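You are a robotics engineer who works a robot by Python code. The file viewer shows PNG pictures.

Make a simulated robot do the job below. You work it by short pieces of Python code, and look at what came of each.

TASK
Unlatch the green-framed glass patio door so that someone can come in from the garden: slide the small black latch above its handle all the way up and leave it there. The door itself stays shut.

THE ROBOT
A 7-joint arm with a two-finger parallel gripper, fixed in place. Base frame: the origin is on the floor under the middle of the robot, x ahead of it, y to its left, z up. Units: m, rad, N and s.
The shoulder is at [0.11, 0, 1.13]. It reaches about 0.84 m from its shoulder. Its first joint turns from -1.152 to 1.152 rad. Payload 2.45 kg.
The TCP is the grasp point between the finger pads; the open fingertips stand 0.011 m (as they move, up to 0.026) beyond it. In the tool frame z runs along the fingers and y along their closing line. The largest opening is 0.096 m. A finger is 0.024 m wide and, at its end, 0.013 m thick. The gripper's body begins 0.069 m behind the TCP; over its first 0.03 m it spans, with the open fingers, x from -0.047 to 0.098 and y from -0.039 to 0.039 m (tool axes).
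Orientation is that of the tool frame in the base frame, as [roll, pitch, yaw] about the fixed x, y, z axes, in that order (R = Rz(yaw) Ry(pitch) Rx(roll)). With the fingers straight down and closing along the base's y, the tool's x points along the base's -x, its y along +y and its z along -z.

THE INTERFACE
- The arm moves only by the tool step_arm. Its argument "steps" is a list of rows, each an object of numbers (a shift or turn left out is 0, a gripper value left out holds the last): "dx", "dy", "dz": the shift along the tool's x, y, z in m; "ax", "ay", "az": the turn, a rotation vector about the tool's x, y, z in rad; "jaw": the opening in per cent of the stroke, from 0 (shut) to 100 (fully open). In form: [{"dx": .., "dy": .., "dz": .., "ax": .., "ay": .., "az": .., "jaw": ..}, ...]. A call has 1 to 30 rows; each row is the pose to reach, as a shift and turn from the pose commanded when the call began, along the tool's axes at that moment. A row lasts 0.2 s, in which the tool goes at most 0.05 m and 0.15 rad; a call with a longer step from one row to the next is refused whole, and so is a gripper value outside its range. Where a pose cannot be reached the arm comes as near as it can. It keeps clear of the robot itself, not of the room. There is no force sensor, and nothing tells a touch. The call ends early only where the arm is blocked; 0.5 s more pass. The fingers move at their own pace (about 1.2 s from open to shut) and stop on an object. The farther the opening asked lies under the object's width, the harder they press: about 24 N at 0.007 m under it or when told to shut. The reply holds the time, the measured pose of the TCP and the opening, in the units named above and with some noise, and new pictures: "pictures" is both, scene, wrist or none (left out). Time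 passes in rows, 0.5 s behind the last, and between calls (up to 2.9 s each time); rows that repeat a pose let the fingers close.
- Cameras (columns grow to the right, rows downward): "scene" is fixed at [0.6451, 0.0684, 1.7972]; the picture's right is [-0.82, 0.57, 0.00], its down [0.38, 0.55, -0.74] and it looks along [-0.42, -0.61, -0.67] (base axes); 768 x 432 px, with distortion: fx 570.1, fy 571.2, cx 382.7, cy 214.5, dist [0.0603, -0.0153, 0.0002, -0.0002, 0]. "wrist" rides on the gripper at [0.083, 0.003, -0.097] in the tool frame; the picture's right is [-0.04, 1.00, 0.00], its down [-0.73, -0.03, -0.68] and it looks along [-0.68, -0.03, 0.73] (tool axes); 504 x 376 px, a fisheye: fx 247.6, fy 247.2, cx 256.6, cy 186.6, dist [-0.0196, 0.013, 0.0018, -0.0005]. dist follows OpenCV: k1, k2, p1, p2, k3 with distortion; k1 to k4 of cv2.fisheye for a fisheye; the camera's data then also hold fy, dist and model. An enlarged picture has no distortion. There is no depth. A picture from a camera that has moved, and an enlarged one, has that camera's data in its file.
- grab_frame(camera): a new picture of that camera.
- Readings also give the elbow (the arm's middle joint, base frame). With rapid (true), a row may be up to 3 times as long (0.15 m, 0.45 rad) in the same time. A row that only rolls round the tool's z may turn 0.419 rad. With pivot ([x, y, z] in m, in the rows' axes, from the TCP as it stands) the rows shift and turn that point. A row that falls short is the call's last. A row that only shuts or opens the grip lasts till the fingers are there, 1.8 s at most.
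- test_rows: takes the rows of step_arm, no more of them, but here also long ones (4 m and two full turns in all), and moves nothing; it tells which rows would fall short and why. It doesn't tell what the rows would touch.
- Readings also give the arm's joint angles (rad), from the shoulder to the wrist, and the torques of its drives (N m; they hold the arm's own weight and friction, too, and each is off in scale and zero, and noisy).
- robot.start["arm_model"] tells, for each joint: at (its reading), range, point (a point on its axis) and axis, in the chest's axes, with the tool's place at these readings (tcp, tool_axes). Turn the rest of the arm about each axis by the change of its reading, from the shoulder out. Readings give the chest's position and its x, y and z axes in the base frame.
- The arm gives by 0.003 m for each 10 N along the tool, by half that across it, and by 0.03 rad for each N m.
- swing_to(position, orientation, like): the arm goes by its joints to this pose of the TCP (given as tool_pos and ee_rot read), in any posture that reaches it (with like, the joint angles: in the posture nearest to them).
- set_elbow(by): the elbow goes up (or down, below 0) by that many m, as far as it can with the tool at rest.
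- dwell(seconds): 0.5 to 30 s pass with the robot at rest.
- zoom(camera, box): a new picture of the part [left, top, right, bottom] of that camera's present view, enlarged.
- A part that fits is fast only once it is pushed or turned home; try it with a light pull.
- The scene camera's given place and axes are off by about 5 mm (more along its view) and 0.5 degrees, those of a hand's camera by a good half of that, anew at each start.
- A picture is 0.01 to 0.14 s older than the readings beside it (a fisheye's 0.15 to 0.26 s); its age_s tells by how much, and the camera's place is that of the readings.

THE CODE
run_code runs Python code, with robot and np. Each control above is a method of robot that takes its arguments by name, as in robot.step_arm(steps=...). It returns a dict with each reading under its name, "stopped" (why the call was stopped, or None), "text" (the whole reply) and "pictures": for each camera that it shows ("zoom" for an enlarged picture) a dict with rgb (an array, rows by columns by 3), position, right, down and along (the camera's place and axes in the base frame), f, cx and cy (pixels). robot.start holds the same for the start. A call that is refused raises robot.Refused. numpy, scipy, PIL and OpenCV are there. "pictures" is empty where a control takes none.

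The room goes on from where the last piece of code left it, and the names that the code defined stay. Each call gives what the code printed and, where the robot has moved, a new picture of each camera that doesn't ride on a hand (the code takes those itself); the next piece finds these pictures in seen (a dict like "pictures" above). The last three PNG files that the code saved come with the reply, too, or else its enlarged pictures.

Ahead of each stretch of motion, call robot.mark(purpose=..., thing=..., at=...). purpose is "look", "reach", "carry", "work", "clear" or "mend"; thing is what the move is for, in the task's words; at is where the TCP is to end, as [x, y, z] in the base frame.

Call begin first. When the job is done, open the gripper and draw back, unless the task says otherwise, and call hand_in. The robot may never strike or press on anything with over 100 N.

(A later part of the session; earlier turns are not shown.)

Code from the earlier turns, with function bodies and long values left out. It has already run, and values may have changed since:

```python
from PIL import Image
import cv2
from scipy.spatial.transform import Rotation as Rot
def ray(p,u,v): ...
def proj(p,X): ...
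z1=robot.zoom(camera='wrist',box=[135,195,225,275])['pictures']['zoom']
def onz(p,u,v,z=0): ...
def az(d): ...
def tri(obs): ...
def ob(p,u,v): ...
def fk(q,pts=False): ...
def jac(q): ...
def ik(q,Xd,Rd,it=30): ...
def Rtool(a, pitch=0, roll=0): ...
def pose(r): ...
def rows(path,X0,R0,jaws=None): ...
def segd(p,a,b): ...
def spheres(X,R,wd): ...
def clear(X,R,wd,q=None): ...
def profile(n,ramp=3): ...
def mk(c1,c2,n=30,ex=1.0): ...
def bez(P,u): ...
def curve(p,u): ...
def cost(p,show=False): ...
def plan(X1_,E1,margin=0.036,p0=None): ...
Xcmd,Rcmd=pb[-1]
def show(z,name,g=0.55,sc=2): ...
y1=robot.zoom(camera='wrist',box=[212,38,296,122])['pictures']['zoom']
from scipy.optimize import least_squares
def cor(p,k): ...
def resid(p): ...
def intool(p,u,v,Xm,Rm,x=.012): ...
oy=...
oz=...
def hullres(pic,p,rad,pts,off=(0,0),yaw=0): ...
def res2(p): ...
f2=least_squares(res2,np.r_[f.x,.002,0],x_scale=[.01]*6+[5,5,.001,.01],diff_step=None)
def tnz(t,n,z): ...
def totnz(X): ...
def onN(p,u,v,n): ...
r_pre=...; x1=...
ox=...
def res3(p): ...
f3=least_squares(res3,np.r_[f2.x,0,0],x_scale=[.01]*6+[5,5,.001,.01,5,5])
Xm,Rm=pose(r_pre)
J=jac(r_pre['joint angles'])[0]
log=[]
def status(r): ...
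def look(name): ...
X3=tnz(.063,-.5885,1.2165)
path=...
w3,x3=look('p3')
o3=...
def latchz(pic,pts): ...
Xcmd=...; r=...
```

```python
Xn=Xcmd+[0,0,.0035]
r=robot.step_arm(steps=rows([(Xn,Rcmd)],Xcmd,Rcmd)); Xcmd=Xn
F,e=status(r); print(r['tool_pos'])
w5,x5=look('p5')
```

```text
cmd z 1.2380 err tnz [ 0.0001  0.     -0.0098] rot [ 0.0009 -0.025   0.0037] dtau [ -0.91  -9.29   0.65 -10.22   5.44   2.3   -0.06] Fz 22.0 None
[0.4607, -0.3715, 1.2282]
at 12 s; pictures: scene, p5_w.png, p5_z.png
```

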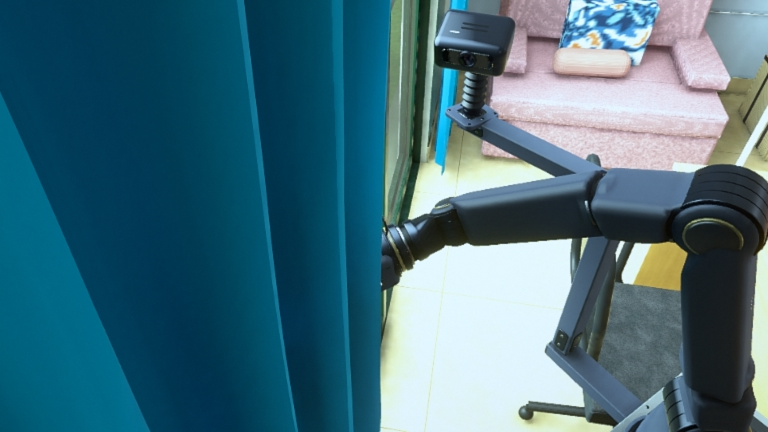

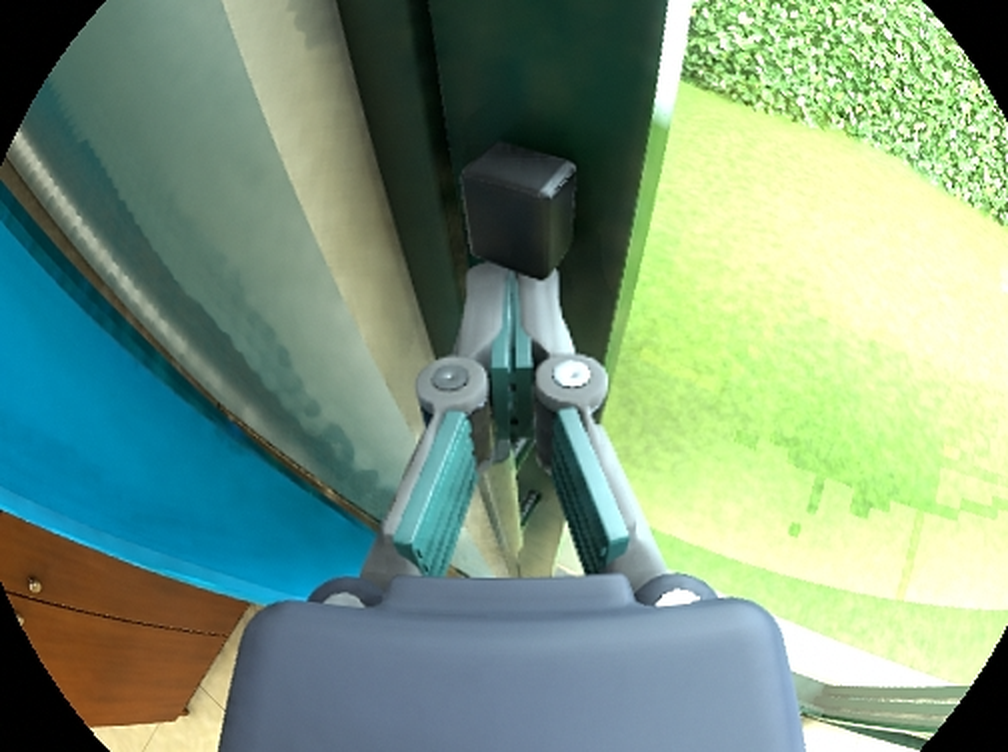

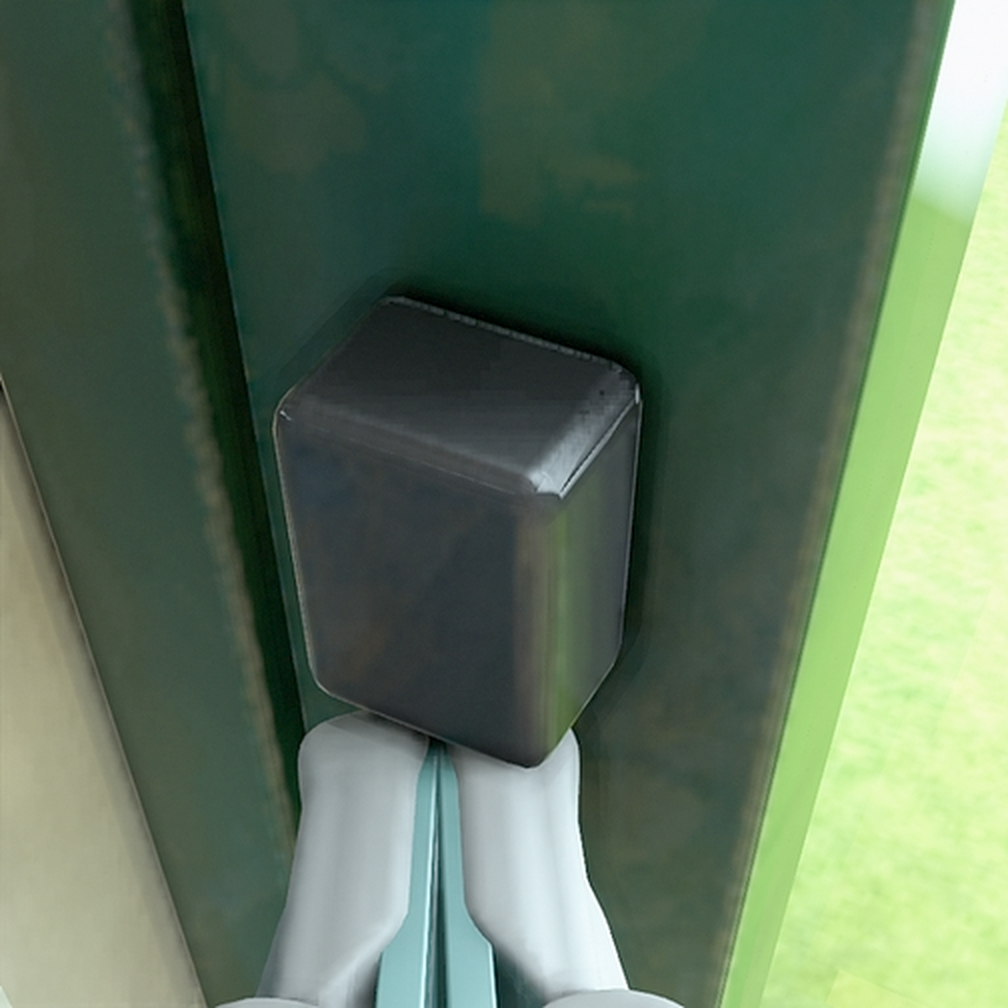

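```python
best=[]
for x_ in (.36,.37,.38,.39,.40):
  for y_ in (-.36,-.37,-.38,-.39):
    for z_ in (1.20,1.225):
      for a_ in (-15,-25,-35):
        for p_ in (15,25,35):
            X=np.array([x_,y_,z_]);R=Rtool(a_,p_); c=clear(X,R,.096)
            best.append((min(c),x_,y_,z_,a_,p_,np.round(c,3)))
best.sort(key=lambda b:-b[0])
for b in best[:12]: print(b)
for b in [b for b in best if b[5]==15][:6]: print(b)
```

```text
(np.float64(0.03013139602167289), 0.36, -0.39, 1.2, -35, 35, array([0.03, 0.05, 0.05]))
(np.float64(0.03013139602167289), 0.36, -0.39, 1.225, -35, 35, array([0.03 , 0.05 , 0.052]))
(np.float64(0.029974450237955773), 0.36, -0.39, 1.225, -25, 35, array([0.035, 0.041, 0.03 ]))
(np.float64(0.029832201363862595), 0.36, -0.39, 1.2, -35, 25, array([0.03 , 0.049, 0.043]))
(np.float64(0.029832201363862595), 0.36, -0.39, 1.225, -35, 25, array([0.03 , 0.049, 0.039]))
(np.float64(0.029703182298511474), 0.36, -0.39, 1.2, -35, 15, array([0.03 , 0.048, 0.05 ]))
(np.float64(0.029703182298511474), 0.36, -0.39, 1.225, -35, 15, array([0.03 , 0.048, 0.039]))
(np.float64(0.029559182651764618), 0.37, -0.39, 1.2, -25, 15, array([0.03 , 0.032, 0.037]))
(np.float64(0.029311217387337052), 0.36, -0.38, 1.2, -25, 15, array([0.029, 0.046, 0.031]))
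(np.float64(0.029221140874093658), 0.36, -0.39, 1.2, -25, 15, array([0.036, 0.039, 0.029]))
(np.float64(0.029042452961166185), 0.37, -0.39, 1.2, -25, 35, array([0.029, 0.034, 0.037]))
(np.float64(0.029042452961166185), 0.37, -0.39, 1.225, -25, 35, array([0.029, 0.034, 0.039]))
(np.float64(0.029703182298511474), 0.36, -0.39, 1.2, -35, 15, array([0.03 , 0.048, 0.05 ]))
(np.float64(0.029703182298511474), 0.36, -0.39, 1.225, -35, 15, array([0.03 , 0.048, 0.039]))
(np.float64(0.029559182651764618), 0.37, -0.39, 1.2, -25, 15, array([0.03 , 0.032, 0.037]))
(np.float64(0.029311217387337052), 0.36, -0.38, 1.2, -25, 15, array([0.029, 0.046, 0.031]))
(np.float64(0.029221140874093658), 0.36, -0.39, 1.2, -25, 15, array([0.036, 0.039, 0.029]))
(np.float64(0.025366544088031635), 0.37, -0.39, 1.2, -35, 15, array([0.025, 0.041, 0.058]))
at 12 s; pictures: none, as the robot has not moved
```

```python
Xe=np.array([.36,-.386,1.205])
Xa=Xcmd+[0,0,-.016]
path=[(Xcmd+[0,0,-.007],Rcmd),(Xcmd+[-.001,0,-.014],Rcmd)]; jws=[0,0]
for u in profile(10,2):
    X=bez([Xa+[-.002,.0005,0],Xa+[-.035,.008,-.008],Xe+[.025,.008,.002],Xe],u)
    path.append((X,Rtool(-15-15*u*u*(3-2*u),15))); jws.append(float(np.clip((u-.45)/.55,0,1)*100))
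for (X,R),j in zip(path,jws): print(X,round(j),np.round(clear(X,R,j*.00096),3))
rw=rows(path,Xcmd,Rcmd,jws)
tt=robot.test_rows(steps=rw)['text']; print(tt)
if tt.startswith('every'):
    robot.mark(purpose='clear',thing='small black latch',at=[float(v) for v in Xe])
    r=robot.step_arm(steps=rw); Xcmd,Rcmd=path[-1]; print(r['text'])
    w6=robot.grab_frame(camera='wrist')['pictures']['wrist']
    Image.fromarray(w6['rgb']).resize((1008,752),Image.LANCZOS).save('w6.png')
    uv=proj(w6,tnz(.076,-.6143,1.24))[0]; print(uv)
    x6=robot.zoom(camera='wrist',box=[int(uv[0]-45),max(0,int(uv[1]-45)),int(uv[0]+45),max(0,int(uv[1]-45))+90])['pictures']['zoom']; show(x6,'x6.png',.7)
```

```text
[ 0.4607 -0.3716  1.231 ] 0 [ 0.021 -0.003  0.088]
[ 0.4597 -0.3716  1.224 ] 0 [ 0.021 -0.002  0.089]
[ 0.4545 -0.3703  1.221 ] 0 [0.022 0.003 0.085]
[ 0.446  -0.3692  1.2191] 0 [0.025 0.01  0.08 ]
[ 0.4329 -0.3691  1.2162] 0 [0.03  0.019 0.072]
[ 0.4195 -0.3704  1.2136] 0 [0.037 0.027 0.065]
[ 0.4063 -0.3727  1.2112] 9 [0.045 0.033 0.06 ]
[ 0.3935 -0.3758  1.2091] 32 [0.039 0.037 0.055]
[ 0.3813 -0.3792  1.2074] 55 [0.035 0.041 0.05 ]
[ 0.3701 -0.3828  1.206 ] 77 [0.032 0.044 0.044]
[ 0.3632 -0.385   1.2053] 92 [0.03  0.046 0.039]
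[ 0.36  -0.386  1.205] 100 [0.029 0.046 0.037]
every row is in reach
t: 15.2
tool_pos: [0.3605, -0.3873, 1.204]
ee_rot: [3.138, -1.312, -0.521]
gripper_width: 0.0957
joint angles: [0.887, 0.106, -0.468, 2.251, 1.963, 0.901, 0.775]
joint torques: [-0.26, -4.99, -0.27, -4.25, 1.01, 0.72, 0.01]
elbow: [0.1395, -0.0532, 1.445]
joints allow a turn about the tool's z of: [2.094, -3.665]
chest position: [0.1104, -0.0002, 1.1303]
chest axes: [[1.0, 0.0, 0.0], [0.0, 1.0, 0.0], [0.0, 0.0, 1.0]]
[163.5465  40.3107]
at 15 s; pictures: scene, w6.png, x6.png
```

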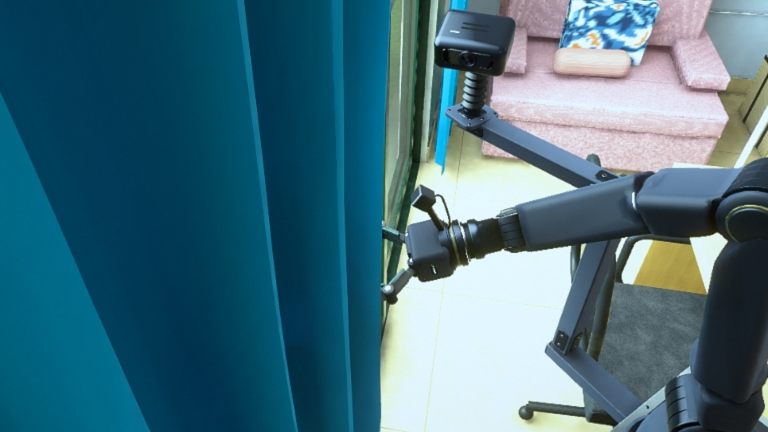

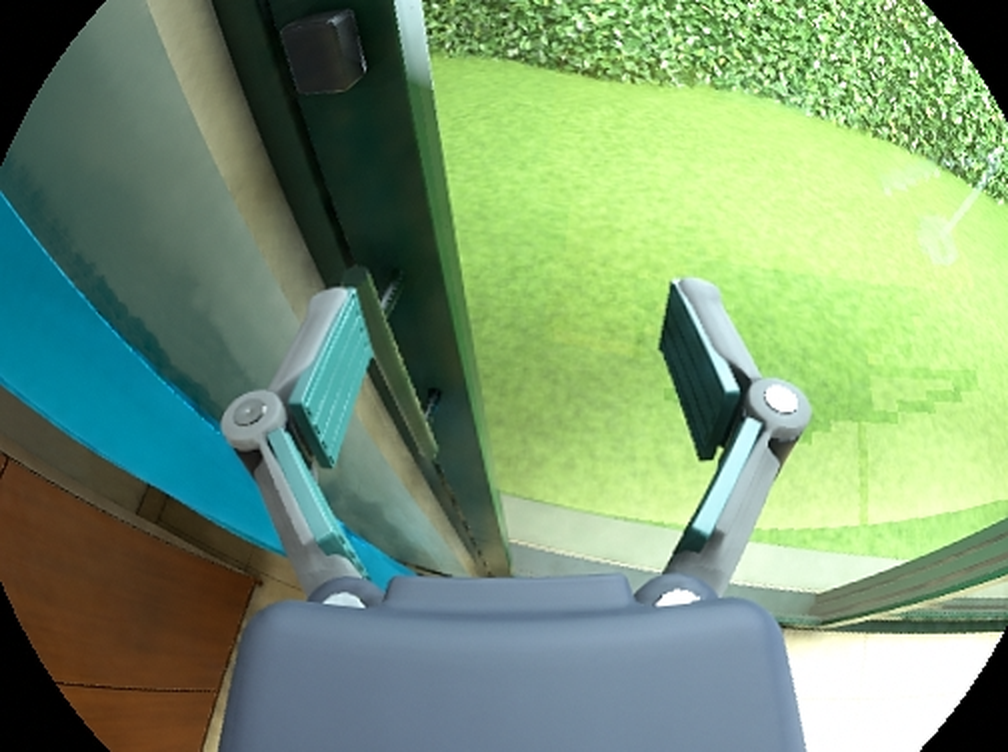

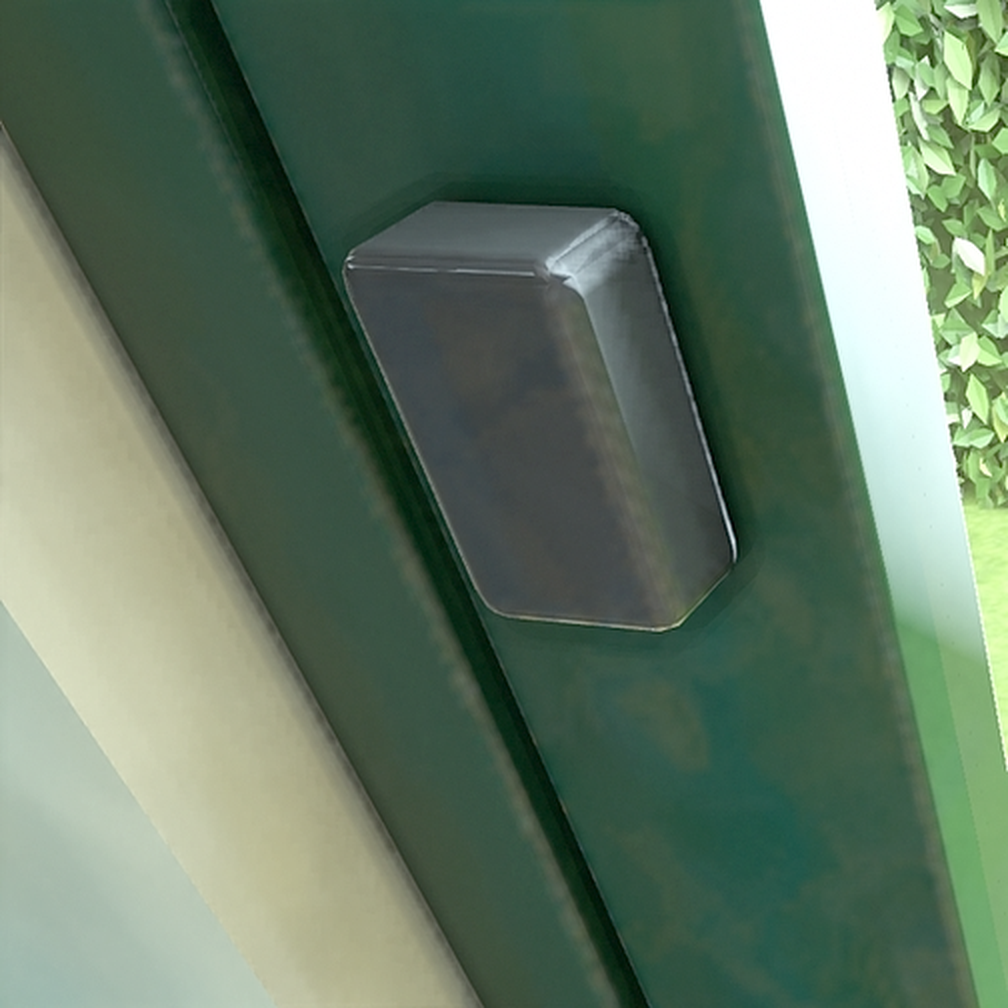

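```python
o6=[(358,318),(410,438),(470,575),(530,620),(590,625),(650,630),(695,610),(720,581),(728,520),(690,390),(655,265),(600,209),(530,206),(450,202),(410,214),(365,242)]
o5=[(277,460),(292,570),(308,665),(360,711),(440,743),(510,765),(565,744),(598,697),(623,635),(633,510),(643,420),(600,351),(510,325),(430,304),(350,333),(310,373)]
print('start',f3.x[2],'at stop',latchz(x5,o5),'now',latchz(x6,o6))
robot.dwell(seconds=1.5)
x7=robot.zoom(camera='wrist',box=[int(uv[0]-45),0,int(uv[0]+45),90])['pictures']['zoom']; show(x7,'x7.png',.7)
g=lambda z:cv2.cvtColor(z['rgb'],cv2.COLOR_RGB2GRAY).astype(np.float32)
print('latch shift px',cv2.phaseCorrelate(g(x6)[80:340,150:390],g(x7)[80:340,150:390]))
print('door edge now',onN(x6,108,0,-.6245),onN(x6,325,504,-.6245))
```

```text
start 1.2273307508029192 at stop (array([0.0745, 1.2527]), np.float64(2.7670629555427126)) now (array([0.0739, 1.2531]), np.float64(2.4250980256206844))
latch shift px ((-0.8361723532230627, -0.7055612572325174), 0.8219744755309305)
door edge now [ 0.1011 -0.6245  1.2803] [ 0.1019 -0.6245  1.1764]
at 17 s; pictures: scene, x7.png
```

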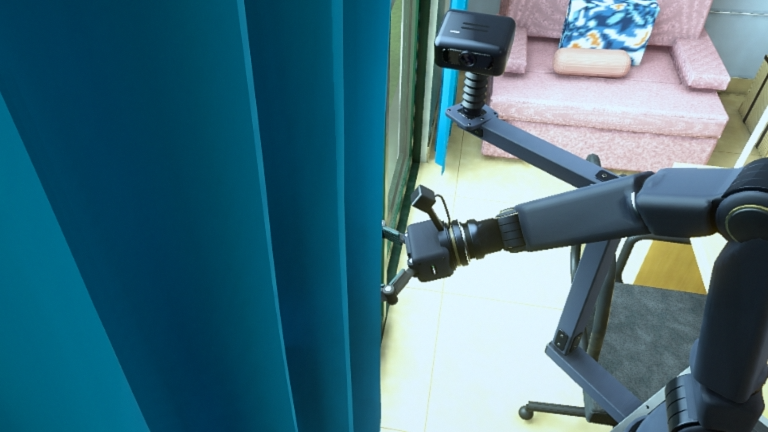

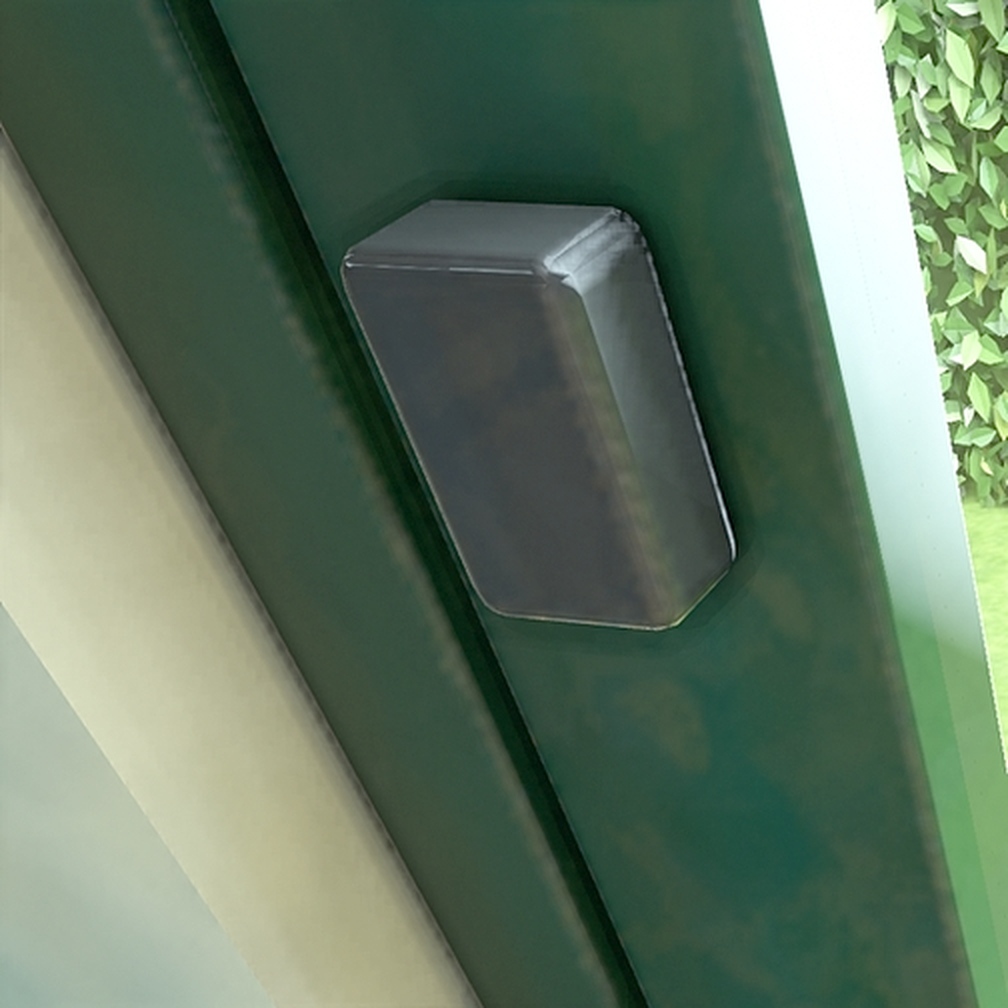

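Request:
hand_in()

```text
Handed in.
```

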